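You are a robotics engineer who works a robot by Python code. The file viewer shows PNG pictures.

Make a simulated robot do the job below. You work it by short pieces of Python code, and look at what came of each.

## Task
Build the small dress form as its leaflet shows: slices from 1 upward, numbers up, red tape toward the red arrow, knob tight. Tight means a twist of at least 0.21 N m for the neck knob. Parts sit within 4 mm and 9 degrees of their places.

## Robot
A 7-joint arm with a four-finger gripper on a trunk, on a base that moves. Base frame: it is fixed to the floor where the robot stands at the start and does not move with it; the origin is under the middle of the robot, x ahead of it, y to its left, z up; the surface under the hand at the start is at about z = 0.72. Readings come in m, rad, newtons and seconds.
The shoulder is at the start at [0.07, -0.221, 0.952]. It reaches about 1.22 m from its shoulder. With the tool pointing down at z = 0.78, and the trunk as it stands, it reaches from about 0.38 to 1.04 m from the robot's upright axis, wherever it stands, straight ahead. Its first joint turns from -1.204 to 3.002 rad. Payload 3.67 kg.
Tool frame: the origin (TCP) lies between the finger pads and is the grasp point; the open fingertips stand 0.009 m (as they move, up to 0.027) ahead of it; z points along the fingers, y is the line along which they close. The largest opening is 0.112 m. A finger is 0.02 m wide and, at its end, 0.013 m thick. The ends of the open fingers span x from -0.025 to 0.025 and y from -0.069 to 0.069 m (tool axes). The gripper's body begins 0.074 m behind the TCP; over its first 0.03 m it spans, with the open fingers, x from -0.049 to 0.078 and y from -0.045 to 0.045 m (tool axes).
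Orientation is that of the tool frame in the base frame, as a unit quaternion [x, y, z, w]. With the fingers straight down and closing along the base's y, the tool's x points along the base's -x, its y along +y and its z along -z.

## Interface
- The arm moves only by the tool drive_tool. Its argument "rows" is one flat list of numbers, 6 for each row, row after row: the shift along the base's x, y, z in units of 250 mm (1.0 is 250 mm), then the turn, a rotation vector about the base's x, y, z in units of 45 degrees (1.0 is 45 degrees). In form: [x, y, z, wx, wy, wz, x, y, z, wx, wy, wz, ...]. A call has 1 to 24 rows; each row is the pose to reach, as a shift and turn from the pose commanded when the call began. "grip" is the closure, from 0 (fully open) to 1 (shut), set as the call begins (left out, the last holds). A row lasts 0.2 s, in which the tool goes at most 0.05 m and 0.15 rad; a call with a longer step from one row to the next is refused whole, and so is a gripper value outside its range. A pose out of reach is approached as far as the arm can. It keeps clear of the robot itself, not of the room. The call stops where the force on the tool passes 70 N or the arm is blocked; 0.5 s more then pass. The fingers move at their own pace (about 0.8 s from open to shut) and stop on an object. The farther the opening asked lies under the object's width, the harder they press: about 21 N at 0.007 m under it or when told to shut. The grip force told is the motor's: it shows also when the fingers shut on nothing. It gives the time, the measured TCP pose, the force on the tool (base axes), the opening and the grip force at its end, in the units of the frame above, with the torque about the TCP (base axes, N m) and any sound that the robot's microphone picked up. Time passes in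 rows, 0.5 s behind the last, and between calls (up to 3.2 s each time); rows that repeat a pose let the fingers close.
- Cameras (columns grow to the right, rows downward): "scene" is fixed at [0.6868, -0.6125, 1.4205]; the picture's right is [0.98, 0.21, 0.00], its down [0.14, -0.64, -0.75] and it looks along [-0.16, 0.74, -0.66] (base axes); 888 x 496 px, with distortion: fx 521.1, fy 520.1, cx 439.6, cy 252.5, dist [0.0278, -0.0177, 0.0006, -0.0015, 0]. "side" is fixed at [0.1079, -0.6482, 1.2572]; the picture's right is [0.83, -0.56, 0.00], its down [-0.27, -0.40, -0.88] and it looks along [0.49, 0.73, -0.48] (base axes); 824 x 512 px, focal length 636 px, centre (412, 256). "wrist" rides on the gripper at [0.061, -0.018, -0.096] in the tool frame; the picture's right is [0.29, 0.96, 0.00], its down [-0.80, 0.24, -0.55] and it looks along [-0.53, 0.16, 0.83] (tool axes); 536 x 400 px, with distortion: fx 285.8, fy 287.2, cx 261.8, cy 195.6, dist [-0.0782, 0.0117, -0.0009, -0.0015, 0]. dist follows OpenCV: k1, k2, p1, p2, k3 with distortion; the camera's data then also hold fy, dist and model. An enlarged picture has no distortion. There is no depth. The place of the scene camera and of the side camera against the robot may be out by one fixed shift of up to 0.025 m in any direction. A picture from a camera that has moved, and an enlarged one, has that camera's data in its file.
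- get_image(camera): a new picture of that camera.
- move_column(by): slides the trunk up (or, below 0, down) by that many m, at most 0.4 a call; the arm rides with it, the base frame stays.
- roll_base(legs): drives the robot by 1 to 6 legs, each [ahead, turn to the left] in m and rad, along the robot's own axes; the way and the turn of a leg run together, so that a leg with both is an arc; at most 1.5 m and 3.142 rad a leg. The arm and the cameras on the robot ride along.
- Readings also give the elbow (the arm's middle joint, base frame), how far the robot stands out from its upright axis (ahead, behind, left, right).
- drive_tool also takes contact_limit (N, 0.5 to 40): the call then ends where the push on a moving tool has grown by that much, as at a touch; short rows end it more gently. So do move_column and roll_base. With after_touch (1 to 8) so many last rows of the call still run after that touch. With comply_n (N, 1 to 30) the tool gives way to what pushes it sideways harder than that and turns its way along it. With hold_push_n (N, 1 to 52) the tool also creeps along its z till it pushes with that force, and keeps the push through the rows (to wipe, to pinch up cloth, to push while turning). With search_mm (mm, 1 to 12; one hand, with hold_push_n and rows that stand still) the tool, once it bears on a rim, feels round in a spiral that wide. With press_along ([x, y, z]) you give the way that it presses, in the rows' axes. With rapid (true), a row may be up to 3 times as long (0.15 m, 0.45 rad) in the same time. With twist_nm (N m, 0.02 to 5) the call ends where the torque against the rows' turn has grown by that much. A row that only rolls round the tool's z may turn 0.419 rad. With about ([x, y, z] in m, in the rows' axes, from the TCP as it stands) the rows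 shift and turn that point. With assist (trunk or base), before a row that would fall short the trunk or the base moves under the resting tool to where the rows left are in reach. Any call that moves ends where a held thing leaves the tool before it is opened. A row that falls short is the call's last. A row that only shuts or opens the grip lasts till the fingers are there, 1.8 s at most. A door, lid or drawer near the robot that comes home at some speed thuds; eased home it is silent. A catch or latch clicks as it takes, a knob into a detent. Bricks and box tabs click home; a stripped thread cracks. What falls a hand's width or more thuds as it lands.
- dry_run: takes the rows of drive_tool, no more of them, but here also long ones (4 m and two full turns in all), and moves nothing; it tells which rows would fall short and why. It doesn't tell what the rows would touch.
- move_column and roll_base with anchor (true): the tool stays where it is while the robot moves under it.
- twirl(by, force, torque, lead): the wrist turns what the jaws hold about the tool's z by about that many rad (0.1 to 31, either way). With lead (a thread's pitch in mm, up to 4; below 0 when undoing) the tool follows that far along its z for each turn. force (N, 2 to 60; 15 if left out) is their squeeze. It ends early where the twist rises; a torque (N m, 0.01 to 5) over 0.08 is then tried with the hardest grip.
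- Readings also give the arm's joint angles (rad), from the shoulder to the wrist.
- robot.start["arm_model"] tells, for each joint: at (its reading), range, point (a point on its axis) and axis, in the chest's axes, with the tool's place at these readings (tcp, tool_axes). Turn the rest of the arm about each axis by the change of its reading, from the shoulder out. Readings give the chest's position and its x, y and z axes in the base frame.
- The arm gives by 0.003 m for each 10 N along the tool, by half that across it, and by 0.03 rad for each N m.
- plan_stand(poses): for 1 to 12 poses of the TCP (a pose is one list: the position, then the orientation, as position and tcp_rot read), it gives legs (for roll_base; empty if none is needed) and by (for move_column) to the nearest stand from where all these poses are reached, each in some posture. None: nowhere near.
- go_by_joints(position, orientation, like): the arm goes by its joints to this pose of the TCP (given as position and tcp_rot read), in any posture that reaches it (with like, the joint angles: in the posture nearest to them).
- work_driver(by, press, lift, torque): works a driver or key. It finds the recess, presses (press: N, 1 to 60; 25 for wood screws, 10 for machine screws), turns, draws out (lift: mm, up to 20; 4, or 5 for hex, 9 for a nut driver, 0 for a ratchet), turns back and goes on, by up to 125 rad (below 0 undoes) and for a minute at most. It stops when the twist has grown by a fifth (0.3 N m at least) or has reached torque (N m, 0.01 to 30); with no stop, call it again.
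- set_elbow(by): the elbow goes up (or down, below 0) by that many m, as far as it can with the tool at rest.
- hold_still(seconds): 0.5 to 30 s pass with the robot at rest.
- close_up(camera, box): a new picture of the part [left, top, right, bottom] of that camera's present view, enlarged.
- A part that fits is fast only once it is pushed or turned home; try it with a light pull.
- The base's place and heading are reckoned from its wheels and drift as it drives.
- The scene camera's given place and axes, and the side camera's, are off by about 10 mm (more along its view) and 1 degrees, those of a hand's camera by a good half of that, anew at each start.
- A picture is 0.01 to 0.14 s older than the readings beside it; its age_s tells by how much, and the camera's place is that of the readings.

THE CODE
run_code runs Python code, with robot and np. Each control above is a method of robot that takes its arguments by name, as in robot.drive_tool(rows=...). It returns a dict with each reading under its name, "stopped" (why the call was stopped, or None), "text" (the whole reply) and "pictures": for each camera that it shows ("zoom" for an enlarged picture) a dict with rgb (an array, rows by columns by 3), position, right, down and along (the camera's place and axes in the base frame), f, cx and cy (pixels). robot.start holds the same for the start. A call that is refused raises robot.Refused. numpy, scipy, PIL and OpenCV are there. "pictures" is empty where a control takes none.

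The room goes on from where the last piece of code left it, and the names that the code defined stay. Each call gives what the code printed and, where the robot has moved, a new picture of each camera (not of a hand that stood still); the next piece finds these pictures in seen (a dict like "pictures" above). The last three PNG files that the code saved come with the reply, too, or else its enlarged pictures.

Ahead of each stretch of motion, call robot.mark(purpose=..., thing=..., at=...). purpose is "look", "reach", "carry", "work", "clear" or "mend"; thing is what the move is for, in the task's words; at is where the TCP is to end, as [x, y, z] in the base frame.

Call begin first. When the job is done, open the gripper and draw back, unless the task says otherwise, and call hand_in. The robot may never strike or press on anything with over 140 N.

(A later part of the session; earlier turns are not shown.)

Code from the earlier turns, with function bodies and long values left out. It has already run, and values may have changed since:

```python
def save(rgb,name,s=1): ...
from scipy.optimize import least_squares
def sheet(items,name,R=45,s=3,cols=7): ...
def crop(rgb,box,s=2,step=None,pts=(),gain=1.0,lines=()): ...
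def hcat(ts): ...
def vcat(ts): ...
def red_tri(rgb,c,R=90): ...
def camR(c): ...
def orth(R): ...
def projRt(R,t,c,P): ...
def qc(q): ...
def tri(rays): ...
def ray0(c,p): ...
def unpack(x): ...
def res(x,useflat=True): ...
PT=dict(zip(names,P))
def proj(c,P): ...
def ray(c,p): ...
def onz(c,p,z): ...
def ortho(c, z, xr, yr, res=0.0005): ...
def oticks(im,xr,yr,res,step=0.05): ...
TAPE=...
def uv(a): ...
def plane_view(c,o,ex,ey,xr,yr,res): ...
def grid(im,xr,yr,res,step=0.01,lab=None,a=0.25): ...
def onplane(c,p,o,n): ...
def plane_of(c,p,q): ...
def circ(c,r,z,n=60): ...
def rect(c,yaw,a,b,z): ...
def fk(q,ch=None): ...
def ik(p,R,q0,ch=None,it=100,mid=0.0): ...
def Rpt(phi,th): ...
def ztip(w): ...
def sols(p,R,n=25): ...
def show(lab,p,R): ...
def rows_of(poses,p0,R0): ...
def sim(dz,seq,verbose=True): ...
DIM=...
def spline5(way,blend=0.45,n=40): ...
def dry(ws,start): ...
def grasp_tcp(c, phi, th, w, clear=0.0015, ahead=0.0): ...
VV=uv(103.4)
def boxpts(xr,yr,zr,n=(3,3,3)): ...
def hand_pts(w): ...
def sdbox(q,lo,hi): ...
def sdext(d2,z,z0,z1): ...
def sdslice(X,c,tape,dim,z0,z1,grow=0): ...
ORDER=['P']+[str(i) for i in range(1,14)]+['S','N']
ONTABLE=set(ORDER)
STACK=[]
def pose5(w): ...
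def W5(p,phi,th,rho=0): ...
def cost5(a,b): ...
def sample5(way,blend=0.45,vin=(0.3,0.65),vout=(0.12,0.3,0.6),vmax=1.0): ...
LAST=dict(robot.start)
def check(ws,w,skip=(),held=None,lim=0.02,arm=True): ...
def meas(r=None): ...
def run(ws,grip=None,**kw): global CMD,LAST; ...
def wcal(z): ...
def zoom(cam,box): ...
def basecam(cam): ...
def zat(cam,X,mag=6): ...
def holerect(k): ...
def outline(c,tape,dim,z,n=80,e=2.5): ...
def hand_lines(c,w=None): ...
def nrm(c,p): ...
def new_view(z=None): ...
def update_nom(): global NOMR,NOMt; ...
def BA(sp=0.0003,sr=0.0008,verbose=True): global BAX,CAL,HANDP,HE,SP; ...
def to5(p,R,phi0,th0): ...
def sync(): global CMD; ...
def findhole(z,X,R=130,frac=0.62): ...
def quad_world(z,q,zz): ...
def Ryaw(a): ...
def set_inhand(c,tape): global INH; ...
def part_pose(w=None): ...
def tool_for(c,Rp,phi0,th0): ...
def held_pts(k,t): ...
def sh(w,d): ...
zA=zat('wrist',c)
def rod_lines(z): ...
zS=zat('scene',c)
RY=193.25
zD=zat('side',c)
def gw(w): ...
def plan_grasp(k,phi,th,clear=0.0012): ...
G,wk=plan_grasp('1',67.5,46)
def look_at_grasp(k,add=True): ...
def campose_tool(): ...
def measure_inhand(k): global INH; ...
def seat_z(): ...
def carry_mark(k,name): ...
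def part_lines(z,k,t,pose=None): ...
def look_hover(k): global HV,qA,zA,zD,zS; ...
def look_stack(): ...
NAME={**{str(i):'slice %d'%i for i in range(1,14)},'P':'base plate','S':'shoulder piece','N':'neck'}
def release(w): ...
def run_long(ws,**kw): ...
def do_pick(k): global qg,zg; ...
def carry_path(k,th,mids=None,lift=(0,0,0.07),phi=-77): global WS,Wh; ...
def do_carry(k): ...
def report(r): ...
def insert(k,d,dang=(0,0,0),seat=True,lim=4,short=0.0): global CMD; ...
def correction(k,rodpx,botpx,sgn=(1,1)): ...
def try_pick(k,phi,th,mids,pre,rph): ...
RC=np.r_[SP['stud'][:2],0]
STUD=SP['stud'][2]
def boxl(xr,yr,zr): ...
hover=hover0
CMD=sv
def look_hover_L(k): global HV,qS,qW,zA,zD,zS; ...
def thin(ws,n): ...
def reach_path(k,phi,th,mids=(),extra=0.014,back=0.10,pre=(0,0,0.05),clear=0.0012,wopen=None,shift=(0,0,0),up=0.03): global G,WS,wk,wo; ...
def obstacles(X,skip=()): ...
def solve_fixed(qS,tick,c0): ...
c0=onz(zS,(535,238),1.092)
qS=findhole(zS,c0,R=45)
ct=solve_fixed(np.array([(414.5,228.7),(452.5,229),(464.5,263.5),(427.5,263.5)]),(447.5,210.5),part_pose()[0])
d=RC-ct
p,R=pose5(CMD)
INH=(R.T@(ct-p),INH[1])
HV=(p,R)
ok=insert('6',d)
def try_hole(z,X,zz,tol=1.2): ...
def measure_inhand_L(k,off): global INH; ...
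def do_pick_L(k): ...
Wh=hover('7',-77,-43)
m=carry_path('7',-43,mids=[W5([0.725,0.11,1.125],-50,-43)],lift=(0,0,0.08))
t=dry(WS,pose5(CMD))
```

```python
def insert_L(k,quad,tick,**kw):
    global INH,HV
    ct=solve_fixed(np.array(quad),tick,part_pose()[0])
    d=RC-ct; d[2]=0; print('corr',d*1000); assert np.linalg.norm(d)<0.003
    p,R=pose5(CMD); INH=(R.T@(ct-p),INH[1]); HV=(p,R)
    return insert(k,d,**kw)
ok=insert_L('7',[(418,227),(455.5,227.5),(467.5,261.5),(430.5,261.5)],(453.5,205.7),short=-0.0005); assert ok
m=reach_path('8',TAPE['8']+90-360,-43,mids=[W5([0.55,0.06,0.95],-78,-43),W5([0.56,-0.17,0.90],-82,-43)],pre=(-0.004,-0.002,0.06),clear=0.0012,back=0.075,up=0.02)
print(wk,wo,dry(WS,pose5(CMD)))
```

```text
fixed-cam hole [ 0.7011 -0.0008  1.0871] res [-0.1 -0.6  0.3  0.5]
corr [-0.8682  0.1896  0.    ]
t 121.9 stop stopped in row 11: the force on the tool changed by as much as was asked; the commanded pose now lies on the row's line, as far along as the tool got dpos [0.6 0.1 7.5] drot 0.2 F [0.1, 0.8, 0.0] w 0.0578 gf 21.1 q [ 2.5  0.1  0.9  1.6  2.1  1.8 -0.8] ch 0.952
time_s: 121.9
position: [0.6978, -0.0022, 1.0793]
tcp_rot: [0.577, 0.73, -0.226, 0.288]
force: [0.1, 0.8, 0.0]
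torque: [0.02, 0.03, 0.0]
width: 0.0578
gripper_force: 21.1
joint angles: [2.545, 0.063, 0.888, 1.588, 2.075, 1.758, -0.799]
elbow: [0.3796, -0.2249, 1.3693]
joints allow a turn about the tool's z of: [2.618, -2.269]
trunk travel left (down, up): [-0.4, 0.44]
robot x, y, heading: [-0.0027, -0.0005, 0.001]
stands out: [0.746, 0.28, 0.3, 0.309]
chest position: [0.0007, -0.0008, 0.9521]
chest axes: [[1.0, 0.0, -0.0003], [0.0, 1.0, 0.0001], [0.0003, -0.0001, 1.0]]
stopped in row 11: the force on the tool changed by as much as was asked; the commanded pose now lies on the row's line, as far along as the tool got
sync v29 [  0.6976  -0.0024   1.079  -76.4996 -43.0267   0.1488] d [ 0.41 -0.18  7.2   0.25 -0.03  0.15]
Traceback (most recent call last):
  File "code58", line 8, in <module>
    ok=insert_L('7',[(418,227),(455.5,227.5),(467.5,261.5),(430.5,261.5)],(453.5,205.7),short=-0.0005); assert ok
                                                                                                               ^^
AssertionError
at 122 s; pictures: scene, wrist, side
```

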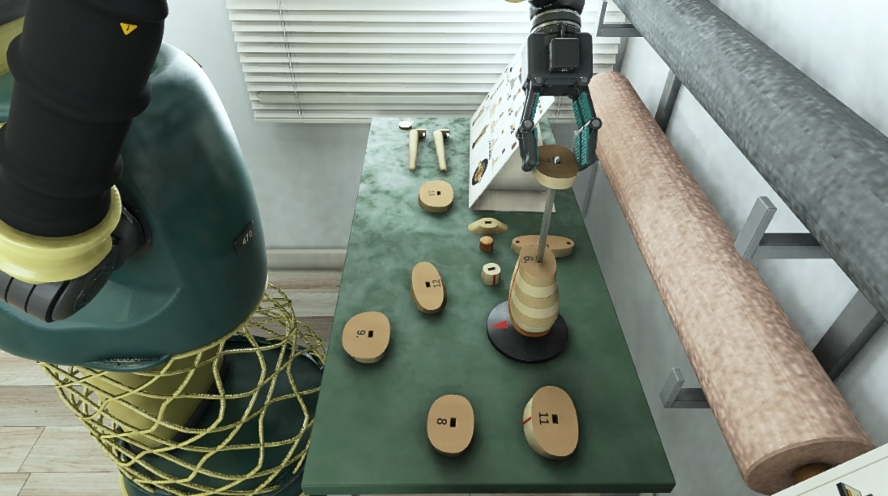

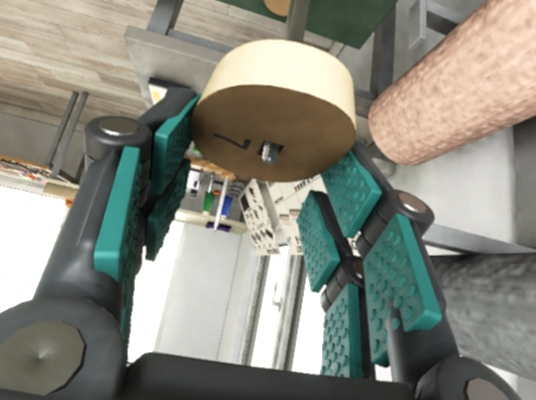

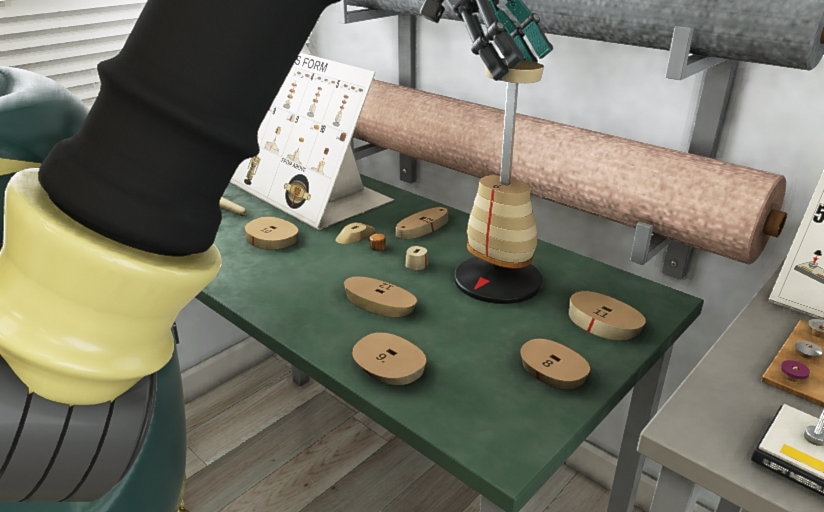

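```python
look_hover_L('7')
c=part_pose()[0]; save(crop(zA['rgb'],[100,60,440,340],2.4,gain=1.5,step=0),'b.png')
```

```text
cam-cmd [0. 0. 0.]
at 122 s; pictures: a.png, b.png
```

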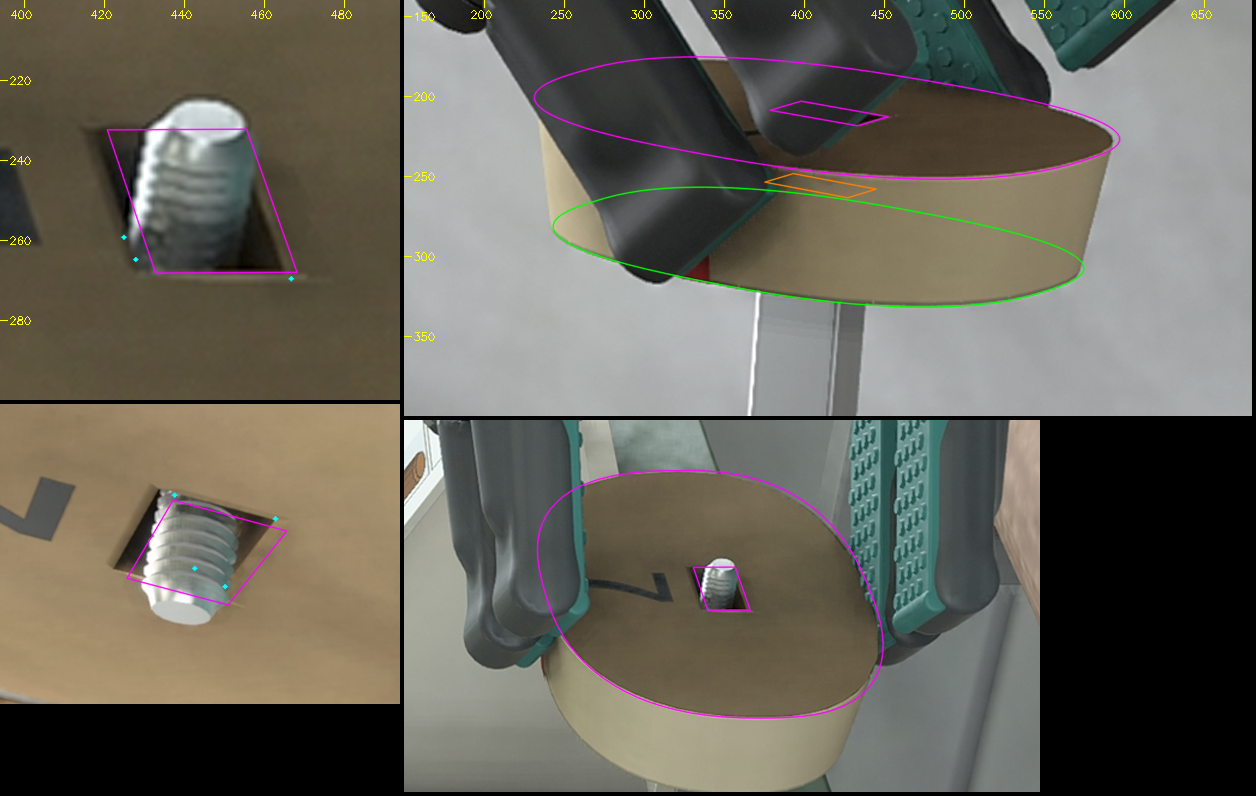

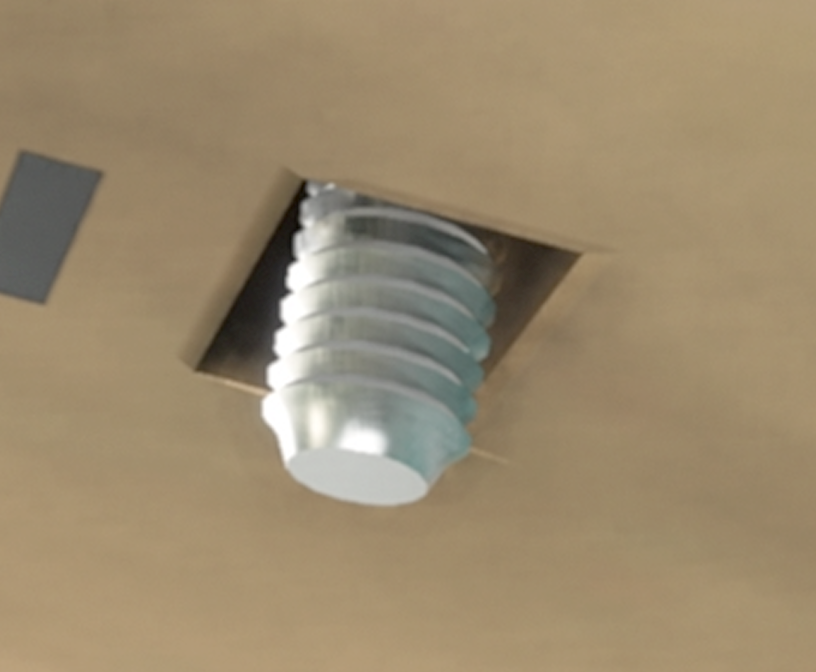

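```python
zb=part_pose()[0][2]-0.018; w0=CMD.copy()
r=run([sh(w0,[0.0001,0.0001,-s]) for s in (0.002,0.006,0.011,0.016)],contact_limit=8); assert not r['stopped'] and np.hypot(*r['force'][:2])<3
r=run(sample5([CMD,sh(w0,[0.0001,0.0001,-(zb-seat_z())])],vmax=0.55,vin=(0.25,0.55),vout=(0.05,0.15,0.35,0.7))); assert not r['stopped']
STACK.append(('7',seat_z(),seat_z()+0.018))
CMD[:3]-=[0.0004,-0.0002,0]
m=reach_path('8',TAPE['8']+90-360,-43,mids=[W5([0.55,0.06,0.95],-78,-43),W5([0.56,-0.17,0.90],-82,-43)],pre=(-0.004,-0.002,0.06),clear=0.0012,back=0.075,up=0.02)
print(wk,wo,dry(WS,pose5(CMD)))
```

```text
t 123.1 stop None dpos [-0.   0.5 -0.4] drot 0.1 F [-0.1, 0.6, -0.7] w 0.0578 gf 20.8 q [ 2.5  0.1  0.9  1.6  2.1  1.7 -0.8] ch 0.952
t 125.3 stop None dpos [-1.4 -0.3  2. ] drot 0.1 F [1.9, 1.5, 1.8] w 0.0578 gf 21.3 q [ 2.4  0.   0.8  1.7  2.   1.6 -0.6] ch 0.952
rows 15 | table 3mm(finger@15.0), on 8 6mm(finger@13.2), stack 7 10mm(finger@0.2), stack 6 12mm(finger@0.2), rod 17mm(body@0.2), stack 5 24mm(finger@0.2) | q [ 2.33  0.3   0.59  2.14  1.73  1.4  -0.29]
0.0664 0.0804 every row is in reach
at 125 s; pictures: scene, wrist, side
```

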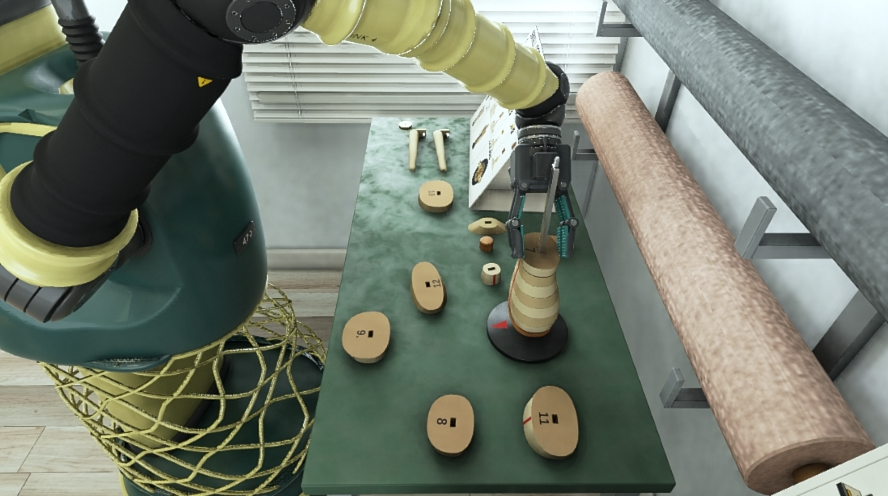

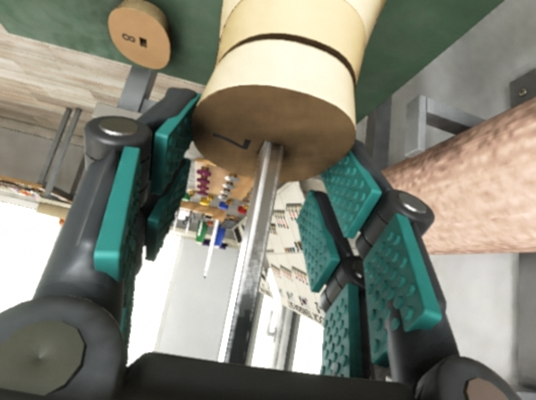

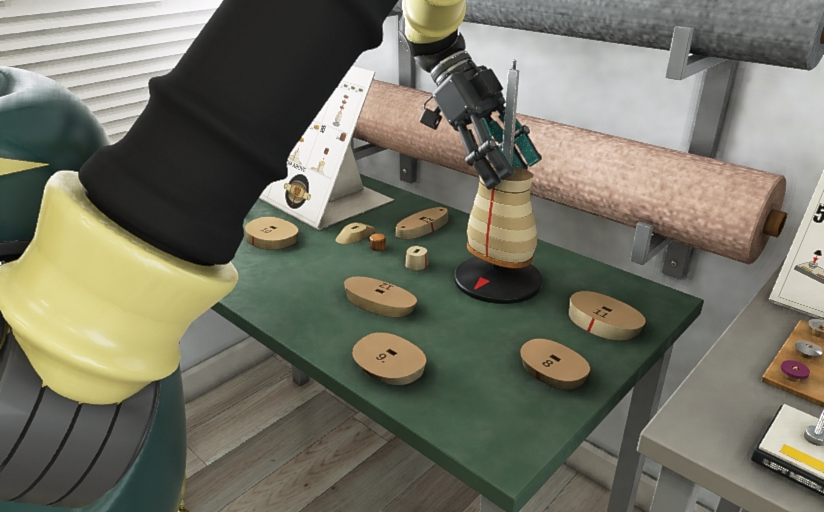

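```python
release(wo)
def stack_pic(name='a.png',mag=3.0):
    z=zat('side',np.r_[RC[:2],0.5*(seat_z()+0.77)],mag)
    L=[proj(z,outline(RC,RY,DIM[k],z1)[22:58][::-1] if False else outline(RC,RY,DIM[k],z1)[5:45]) for k,z0,z1 in STACK[-3:]]
    return crop(z['rgb'],[260,0,564,512],1.4,gain=1.3,step=0,lines=L)
z=zat('wrist',np.r_[RC[:2],seat_z()-0.018]+VV*0.04,3)
save(hcat([stack_pic(),crop(z['rgb'],[0,0,536,400],1.3,step=0)]),'a.png')
```

```text
t 125.9 stop None dpos [-0.8 -0.8  1.6] drot 0.2 F [0.3, 0.2, -0.6] w 0.0802 gf 0.1 q [ 2.4  0.   0.8  1.7  2.   1.6 -0.6] ch 0.952
at 126 s; pictures: scene, wrist, side, a.png
```

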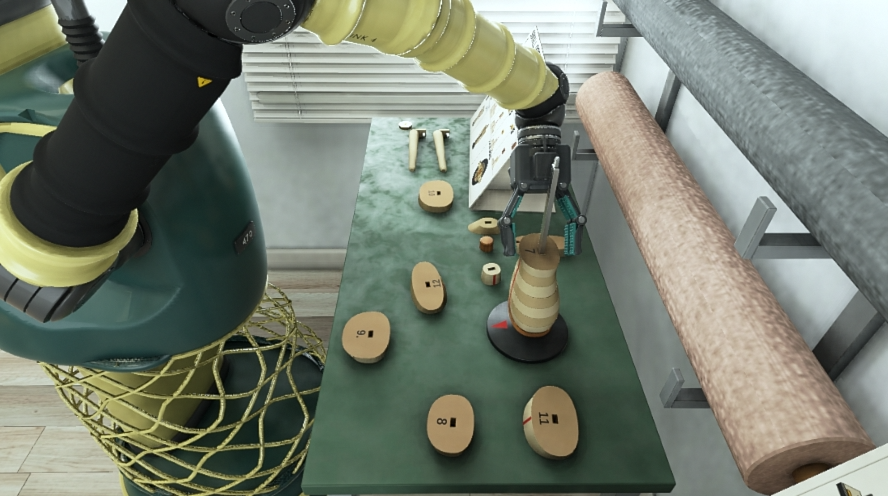

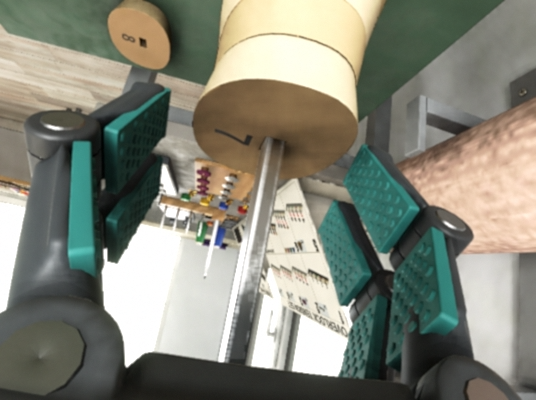

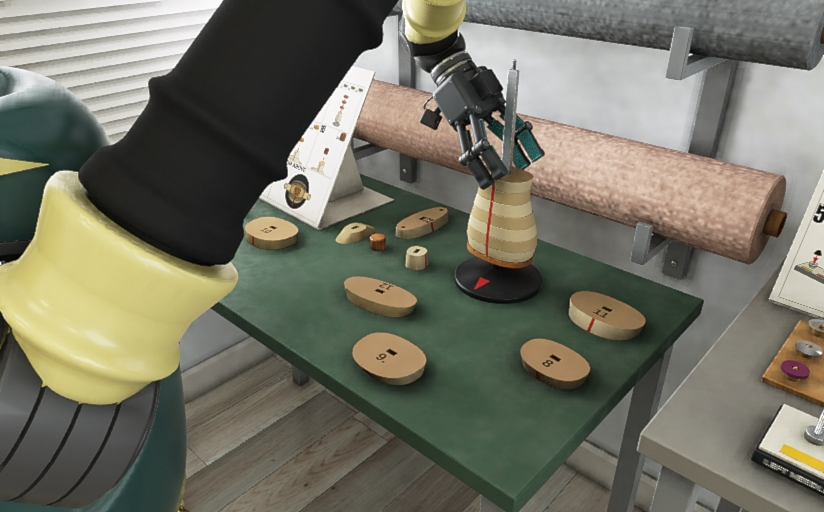

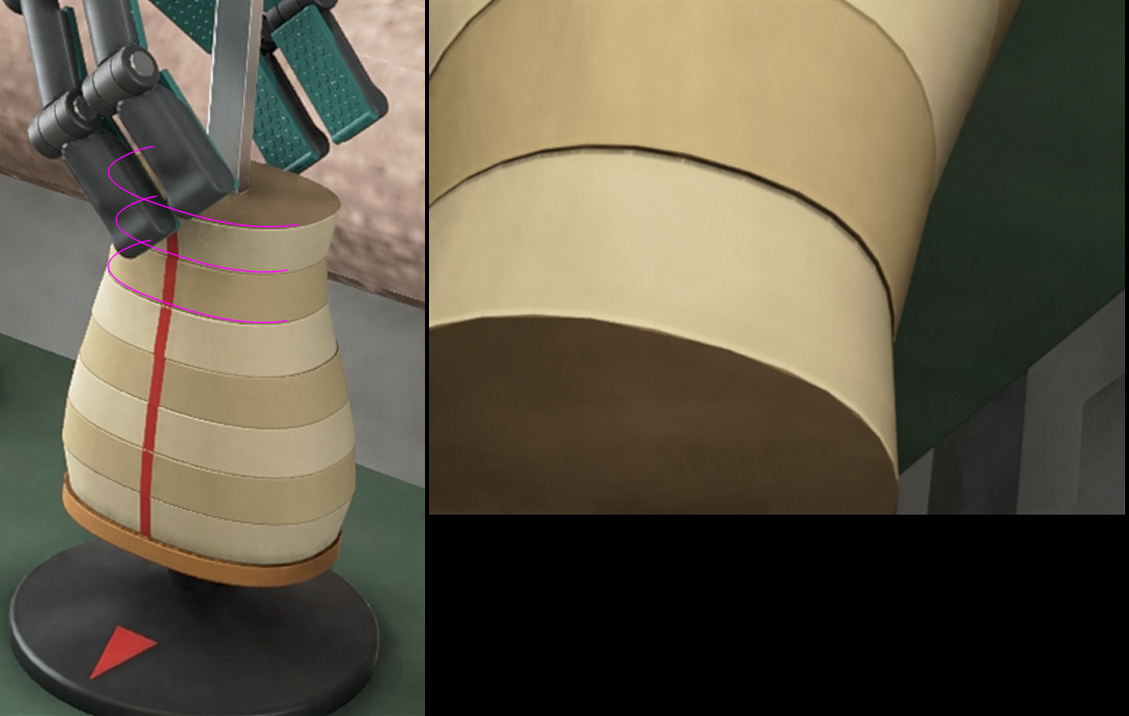

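```python
CMD[:3]+=[-0.0007,-0.0004,0.0015]
def release(w):
    if LAST['gripper_force']<3 and abs(LAST['width']-w)<0.002: return
    robot.mark(purpose='clear',thing=NAME[STACK[-1][0]],at=[float(x) for x in CMD[:3]])
    r=run([CMD],grip=gw(w)); assert r['width']>w-0.004 and not r['stopped']
m=reach_path('8',TAPE['8']+90-360,-43,mids=[W5([0.55,0.06,0.95],-78,-43),W5([0.56,-0.17,0.90],-82,-43)],pre=(-0.004,-0.002,0.06),clear=0.0012,back=0.075,up=0.02,wopen=0.0804)
do_pick_L('8')
Wh=hover('8',-77,-43)
m=carry_path('8',-43,mids=[W5([0.595,-0.15,1.06],-81,-43),W5([0.63,-0.04,1.14],-78,-43)],lift=(-0.008,0,0.08)); assert m>0.001
t=dry(WS,pose5(CMD)); print(t); assert 'every' in t
carry_mark('8','slice 8'); r=run_long(WS); look_hover_L('8')
check([sh(CMD,[0,0,-0.1]),sh(CMD,[0,0,-0.16])],wk,lim=0.05,skip=['stack '+k for k in ORDER])
```

```text
rows 15 | table 3mm(finger@15.0), on 8 6mm(finger@13.2), stack 7 10mm(finger@0.2), stack 6 12mm(finger@0.2), rod 17mm(body@0.2) | q [ 2.33  0.3   0.59  2.14  1.73  1.4  -0.29]
t 129.3 stop None dpos [ 0.3  0.3 -1.4] drot 0.1 F [-1.0, 0.0, -0.3] w 0.0802 gf 0.1 q [ 2.3  0.3  0.6  2.1  1.7  1.4 -0.3] ch 0.953
hole moved [-1.1975 -0.1555  1.7077]
in hand [0.0126 0.0022 0.0105]
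t 130.1 stop None dpos [ 0.2  0.9 -1.2] drot 0.2 F [-0.1, 0.3, 1.5] w 0.0664 gf 21.1 q [ 2.3  0.3  0.6  2.1  1.7  1.4 -0.3] ch 0.953
width 0.0664 expected 0.0664
hole moved [-0.2754 -0.0358  1.2554]
in hand [0.0129 0.0031 0.0108]
rows 14 | rod 3mm(held@14.0), table 4mm(held@0.2) | q [ 2.58  0.04  0.86  1.56  2.11  1.76 -0.85]
every row is in reach
t 133.4 stop None dpos [ 0.7  0.1 -1.1] drot 0.1 F [-1.3, -0.3, 0.4] w 0.0664 gf 20.4 q [ 2.6  0.1  0.9  1.6  2.1  1.8 -0.8] ch 0.953
cam-cmd [ 1.5 -0.6 -0.8]
rows 2 | rod 13mm(body@1.8) | q [ 2.44  0.02  0.82  1.71  2.04  1.6  -0.64]
at 133 s; pictures: scene, wrist, side, a.png
```

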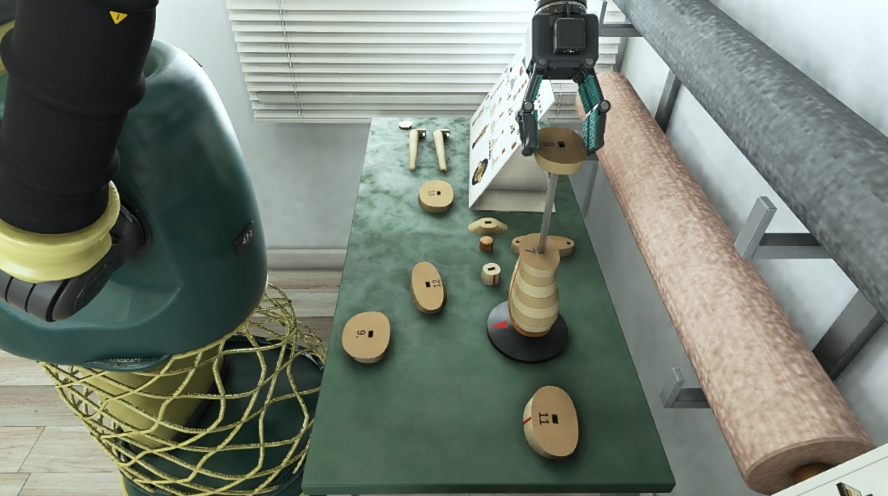

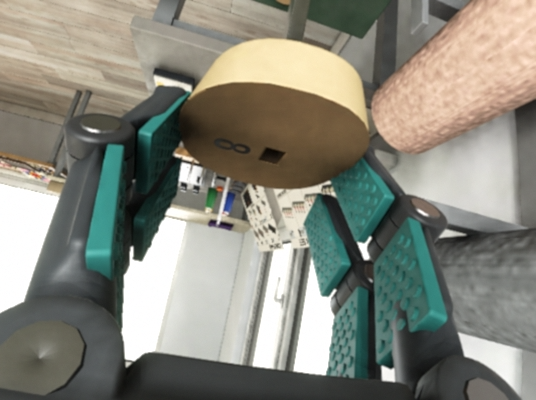

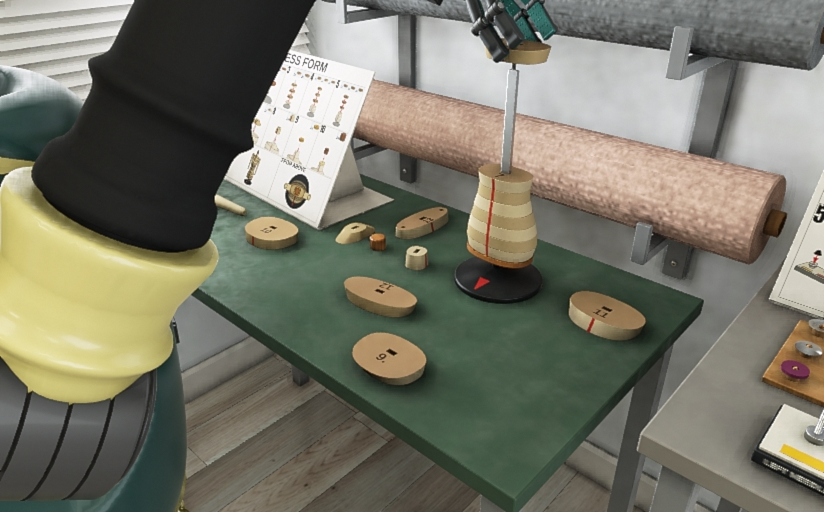

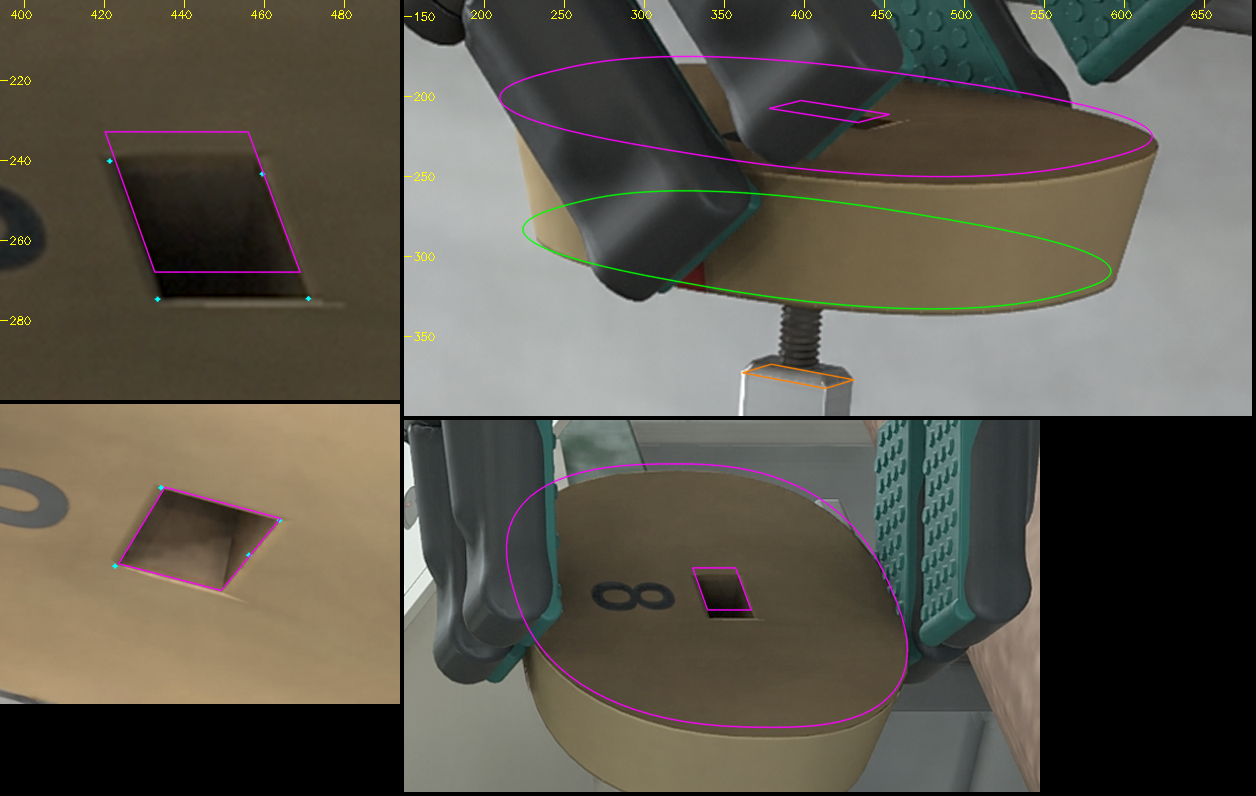

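```python
ok=insert_L('8',[(421,238.5),(459,239),(471.3,274.5),(433.5,274.5)],(463,215),lim=6); assert ok
CMD[:3]+=[0.0006,0,-0.001]
m=reach_path('9',TAPE['9']+90-360,-43,mids=[W5([0.55,0.04,0.93],-77,-43)],pre=(0.008,0,0.06),clear=0.0015,back=0.075,up=0.02); assert m>0.002
t=dry(WS,pose5(CMD)); print(t); assert 'every' in t
do_pick_L('9')
Wh=hover('9',-77,-43)
m=carry_path('9',-43,lift=(0.012,0,0.07)); assert m>0.001
t=dry(WS,pose5(CMD)); print(t); assert 'every' in t
carry_mark('9','slice 9'); r=run_long(WS); look_hover_L('9')
check([sh(CMD,[0,0,-0.1]),sh(CMD,[0,0,-0.145])],wk,lim=0.05,skip=['stack '+k for k in ORDER])
```

```text
fixed-cam hole [ 0.7023 -0.0024  1.0853] res [-0.  -0.3  0.1  0.3]
corr [-2.0605  1.7333  0.    ]
t 136.0 stop None dpos [ 1.6 -0.4 -1.4] drot 0.1 F [1.0, 0.4, 0.1] w 0.0664 gf 20.4 q [ 2.5  0.1  0.9  1.6  2.1  1.7 -0.8] ch 0.953
t 138.0 stop None dpos [ 1.5 -0.1 -2.3] drot 0.1 F [-0.1, 0.7, -0.6] w 0.0664 gf 21.5 q [ 2.4  0.   0.8  1.7  2.   1.6 -0.6] ch 0.952
rows 13 | table 4mm(finger@13.0), on 9 5mm(finger@11.2), stack 8 12mm(finger@0.2), stack 7 17mm(finger@0.2), rod 18mm(body@0.2) | q [2.38 0.04 0.83 2.38 1.92 1.34 0.03]
every row is in reach
t 138.6 stop None dpos [ 0.5  0.3 -0.1] drot 0.1 F [-0.4, -0.2, 0.4] w 0.0921 gf 0.1 q [ 2.4  0.   0.8  1.7  2.   1.6 -0.6] ch 0.952
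t 141.7 stop None dpos [ 0.   2.1 -0.7] drot 0.1 F [-0.4, 0.1, -0.1] w 0.0921 gf 0.0 q [ 2.4 -0.   0.8  2.4  2.   1.2 -0. ] ch 0.953
hole moved [-0.8163 -0.1922 -0.2613]
in hand [0.0141 0.0066 0.0098]
t 142.2 stop None dpos [0.1 1.3 0.8] drot 0.1 F [-0.2, 0.2, 1.1] w 0.0784 gf 20.8 q [ 2.4 -0.   0.8  2.4  2.   1.2 -0. ] ch 0.952
width 0.0784 expected 0.078
hole moved [-0.2484 -0.0585 -0.8484]
in hand [0.0145 0.0071 0.0102]
rows 14 | table 2mm(held@0.2), rod 3mm(held@14.0) | q [ 2.57  0.07  0.89  1.57  2.09  1.78 -0.83]
every row is in reach
t 145.4 stop None dpos [-0.2  1.2  0.3] drot 0.1 F [0.6, -1.1, -1.0] w 0.0784 gf 21.1 q [ 2.6  0.1  0.9  1.6  2.1  1.8 -0.8] ch 0.952
cam-cmd [ 1.4 -0.3  0.3]
rows 2 | rod 11mm(body@2.0) | q [ 2.46  0.04  0.82  1.71  2.04  1.61 -0.65]
at 145 s; pictures: scene, wrist, side, a.png
```

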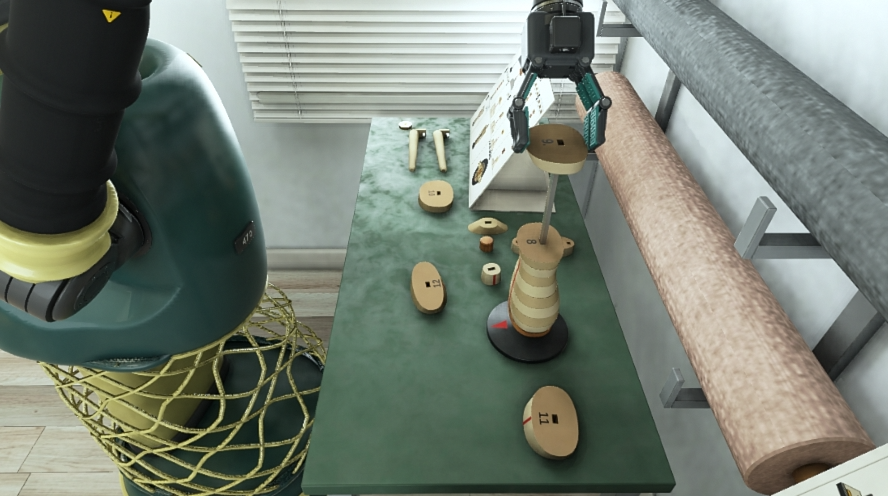

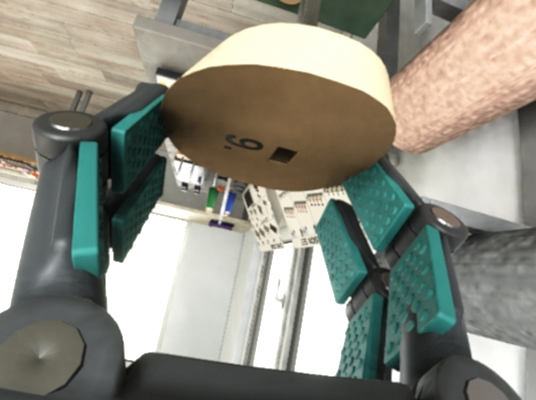

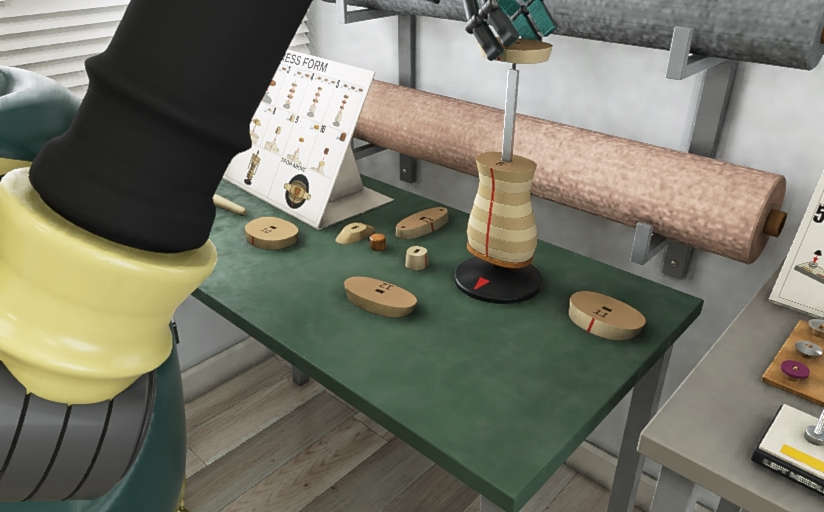

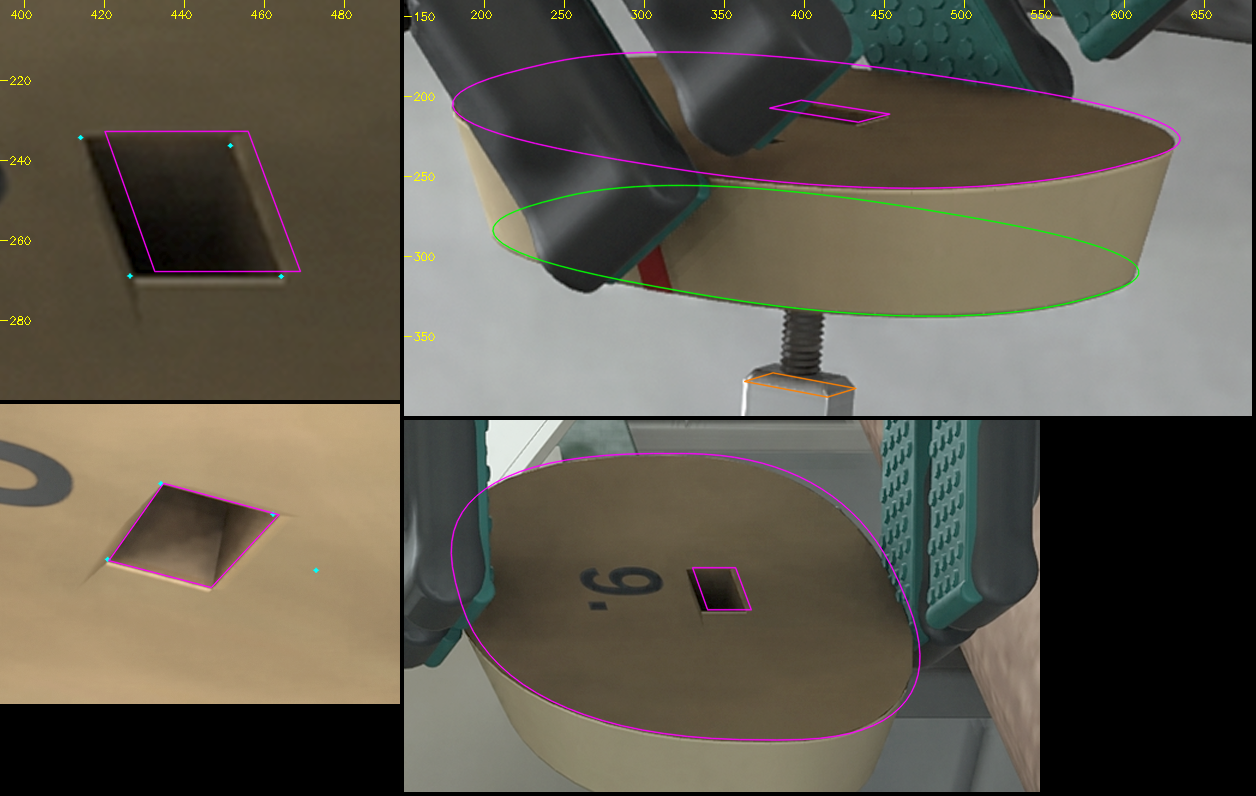

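```python
ok=insert_L('9',[(415,234.3),(452,234.3),(464.5,269),(427,269)],(456.5,212),lim=6); assert ok
m=reach_path('10',TAPE['10']+90-360,-43,mids=[W5([0.52,0.15,0.93],-76,-43),W5([0.46,0.31,0.86],-75,-43)],pre=(0.0,0,0.06),clear=0.0012,back=0.075,up=0.02); assert m>0.002
t=dry(WS,pose5(CMD)); print(t); assert 'every' in t
do_pick_L('10')
Wh=hover('10',-77,-43)
m=carry_path('10',-43,mids=[W5([0.52,0.20,1.05],-76,-43),W5([0.63,0.06,1.135],-77,-43)],lift=(0,0,0.08)); assert m>0.001
t=dry(WS,pose5(CMD)); print(t); assert 'every' in t
carry_mark('10','slice 10'); r=run_long(WS); look_hover_L('10')
check([sh(CMD,[0,0,-0.1]),sh(CMD,[0,0,-0.127])],wk,lim=0.05,skip=['stack '+k for k in ORDER])
```

```text
fixed-cam hole [ 0.7007 -0.0015  1.0871] res [-0.  -0.3  0.2  0.3]
corr [-0.4338  0.8057  0.    ]
t 148.0 stop None dpos [ 0.6 -0.8 -0. ] drot 0.1 F [-0.8, -0.7, -0.7] w 0.0784 gf 21.4 q [ 2.6  0.1  0.9  1.6  2.1  1.7 -0.8] ch 0.952
t 150.1 stop None dpos [-1.1 -0.5  1.3] drot 0.1 F [-0.6, 0.3, 0.2] w 0.0784 gf 21.1 q [ 2.5  0.   0.8  1.7  2.   1.6 -0.7] ch 0.952
rows 15 | table 4mm(finger@15.0), on 10 7mm(finger@15.0), stack 9 7mm(finger@0.2), stack 8 12mm(finger@0.2), leaflet 13mm(finger@15.0), rod 15mm(body@0.2) | q [ 1.9  -0.4   1.28  1.48  1.92  1.93 -0.01]
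would fall short: row 12, 13, 14, 15 (row 12: joint 2, 6 at its end (1 is at the shoulder); short by 0.017 m and 0.0 rad; no clear posture reaches the last pose from here; it does with the base -0.1 m ahead and 0.0 to the left; it does with the tool turned by [0.14, 0.175, -0.122] rad about the base axes; with assist the robot looks for a place from which the rows are in reach)
Traceback (most recent call last):
  File "code64", line 4, in <module>
    t=dry(WS,pose5(CMD)); print(t); assert 'every' in t
                                           ^^^^^^^^^^^^
AssertionError
at 150 s; pictures: scene, wrist, side
```

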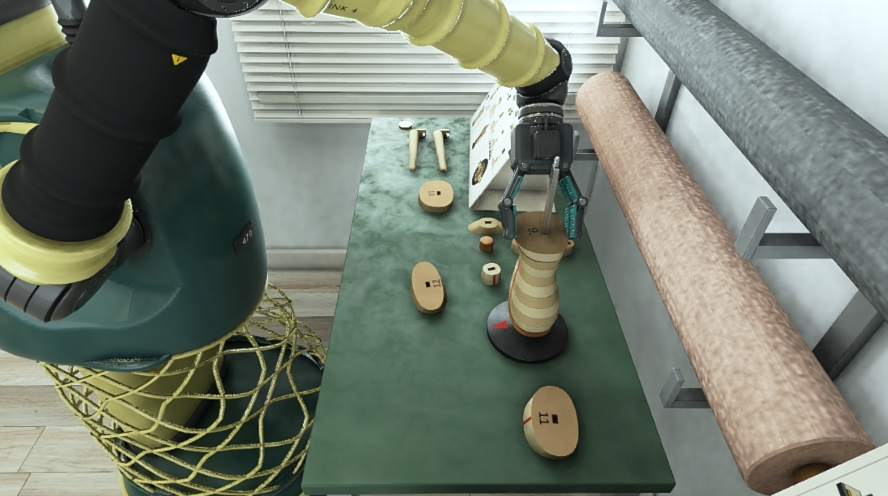

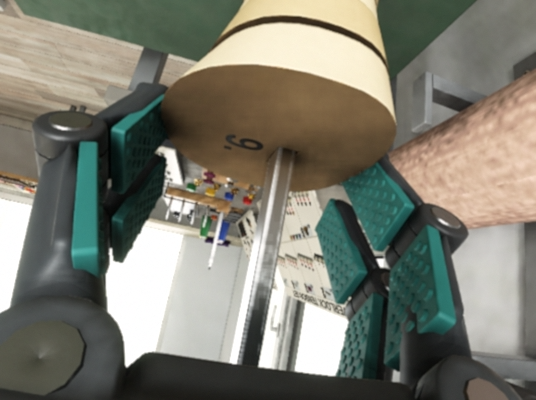

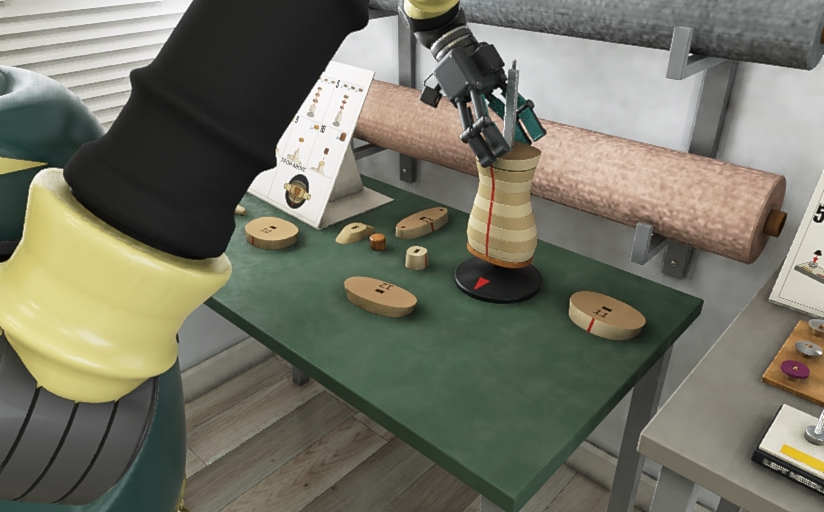

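```python
def simq(ws,q=None,w0=None,show=3):
    q=np.array(LAST['joint angles']) if q is None else q; ch=np.array(LAST['chest position']); ws=np.vstack([CMD if w0 is None else w0,ws])
    for i in np.arange(0.25,len(ws)-0.99,0.25):
        j=min(int(i),len(ws)-2); p,R=pose5(ws[j]+(ws[j+1]-ws[j])*(i-j)); q,e=ik(p,R,q,ch,it=3,mid=0.02)
        if show and i%show==0: print(int(i),np.round(q,1),'%.3f'%e,np.round(fk(q,ch)[2][3],2))
    return q
m=reach_path('10',TAPE['10']+90-360,46,mids=[W5([0.54,0.13,0.95],-76,-15),W5([0.48,0.29,0.87],-75,35)],pre=(0.0,0,0.06),clear=0.0012,back=0.075,up=0.02)
print(dry(WS,pose5(CMD)))
q=simq(WS)
Wp=W5([0.70,0,1.105],-77,46)
B=sample5([G,sh(G,[0,0,0.08]),sh(Wp,[-0.07,0.1,0.025]),sh(Wp,[0,0,0.02]),Wp]); print('carry'); q=simq(B,q,G)
```

```text
rows 17 | table 4mm(finger@17.0), on 10 7mm(finger@17.0), stack 9 7mm(finger@0.2), stack 8 12mm(finger@0.2), leaflet 12mm(finger@16.8), rod 15mm(body@0.2) | q [ 1.98  0.07  1.12  2.02  1.95  0.24 -0.17]
every row is in reach
3 [ 2.5 -0.   0.9  1.7  2.1  1.6 -0.6] 0.000 [ 0.41 -0.18  1.34]
6 [ 2.4  0.1  1.1  1.9  2.3  1.4 -0.4] 0.000 [ 0.42 -0.24  1.34]
9 [ 2.3  0.2  1.2  1.9  2.3  1.  -0.3] 0.000 [ 0.47 -0.28  1.29]
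12 [ 2.1  0.2  1.3  2.   2.2  0.6 -0.3] 0.000 [ 0.52 -0.28  1.21]
15 [ 2.   0.1  1.2  2.   2.   0.3 -0.2] 0.000 [ 0.55 -0.23  1.15]
carry
3 [ 2.   0.2  1.3  2.   2.1  0.4 -0.2] 0.000 [ 0.55 -0.28  1.15]
6 [ 2.   0.4  1.5  2.   2.2  0.7 -0.4] 0.000 [ 0.53 -0.38  1.14]
9 [ 2.   0.5  1.6  1.9  2.4  0.9 -0.5] 0.000 [ 0.5  -0.45  1.14]
12 [ 2.   0.6  1.7  1.7  2.4  1.2 -0.7] 0.000 [ 0.47 -0.49  1.13]
15 [ 1.9  0.7  1.7  1.6  2.4  1.3 -0.8] 0.000 [ 0.47 -0.52  1.1 ]
at 150 s; pictures: scene, wrist, side
```

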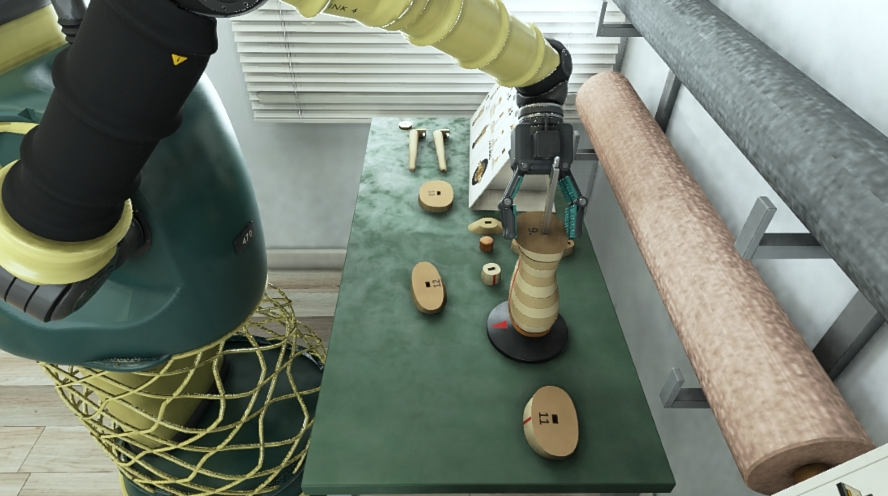

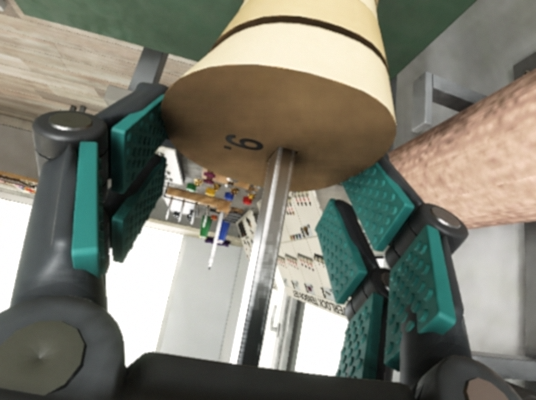

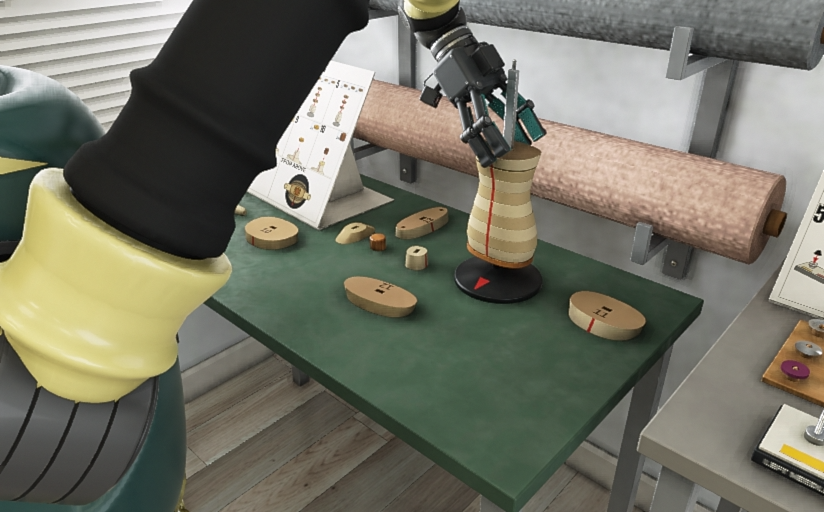

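```python
def measure_inhand(k):
    global INH
    p,R=campose_tool()
    z=zat('wrist',PT[k]); zz=PT[k][2]+0.5*(p[2]-CMD[2])
    q=try_hole(z,PT[k],zz,tol=0.8); assert q is not None,'hole not found'
    c,a,l1,l2=quad_world(z,q,zz); tape=TAPE[k]+((a-TAPE[k]+180)%180-90)
    assert np.linalg.norm(c-PT[k])<0.007
    INH=(R.T@(c-p),R.T@Ryaw(tape)); print('in hand',INH[0],'tape %.2f size %.2f %.2f'%(tape,l1,l2))
    return z,q
do_pick('10')
m=carry_path('10',46,mids=[W5([0.53,0.21,1.07],-76,46),W5([0.64,0.07,1.14],-77,46)],lift=(0,0,0.09)); assert m>0.001
t=dry(WS,pose5(CMD)); print(t); assert 'every' in t
do_carry('10')
```

```text
t 150.7 stop None dpos [-0.9 -0.8  1.2] drot 0.1 F [-0.2, 0.4, 0.3] w 0.0932 gf 0.1 q [ 2.5  0.   0.8  1.7  2.   1.6 -0.7] ch 0.952
t 154.6 stop None dpos [0.7 1.  0.1] drot 0.2 F [0.0, 0.8, 0.1] w 0.0932 gf 0.1 q [ 2.   0.   1.1  2.   2.1  0.2 -0.3] ch 0.952
cam-cmd [ 0.2  0.4 -0. ]
hole-map mm [-1.03  1.2   0.  ] yaw err 0.09 size 15.08 7.76
t 155.1 stop None dpos [0.8 0.9 0.1] drot 0.2 F [0.6, -0.8, 0.6] w 0.0792 gf 20.8 q [ 2.   0.1  1.1  2.   2.1  0.2 -0.3] ch 0.952
width 0.0792 expected 0.079
in hand [-0.0121  0.0066  0.0108] tape 194.93 size 15.10 7.78
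rows 16 | table 3mm(held@0.2), rod 4mm(held@16.0), leaflet 19mm(finger@0.2) | q [ 1.94  0.7   1.66  1.65  2.45  1.28 -0.78]
every row is in reach
t 158.9 stop None dpos [0.1 0.1 0.4] drot 0.3 F [-0.7, 0.5, 0.6] w 0.0792 gf 20.8 q [ 2.   0.7  1.6  1.7  2.5  1.2 -0.8] ch 0.951
cam-cmd [ 0.3  0.5 -0.3]
at 159 s; pictures: scene, wrist, side, a.png
```

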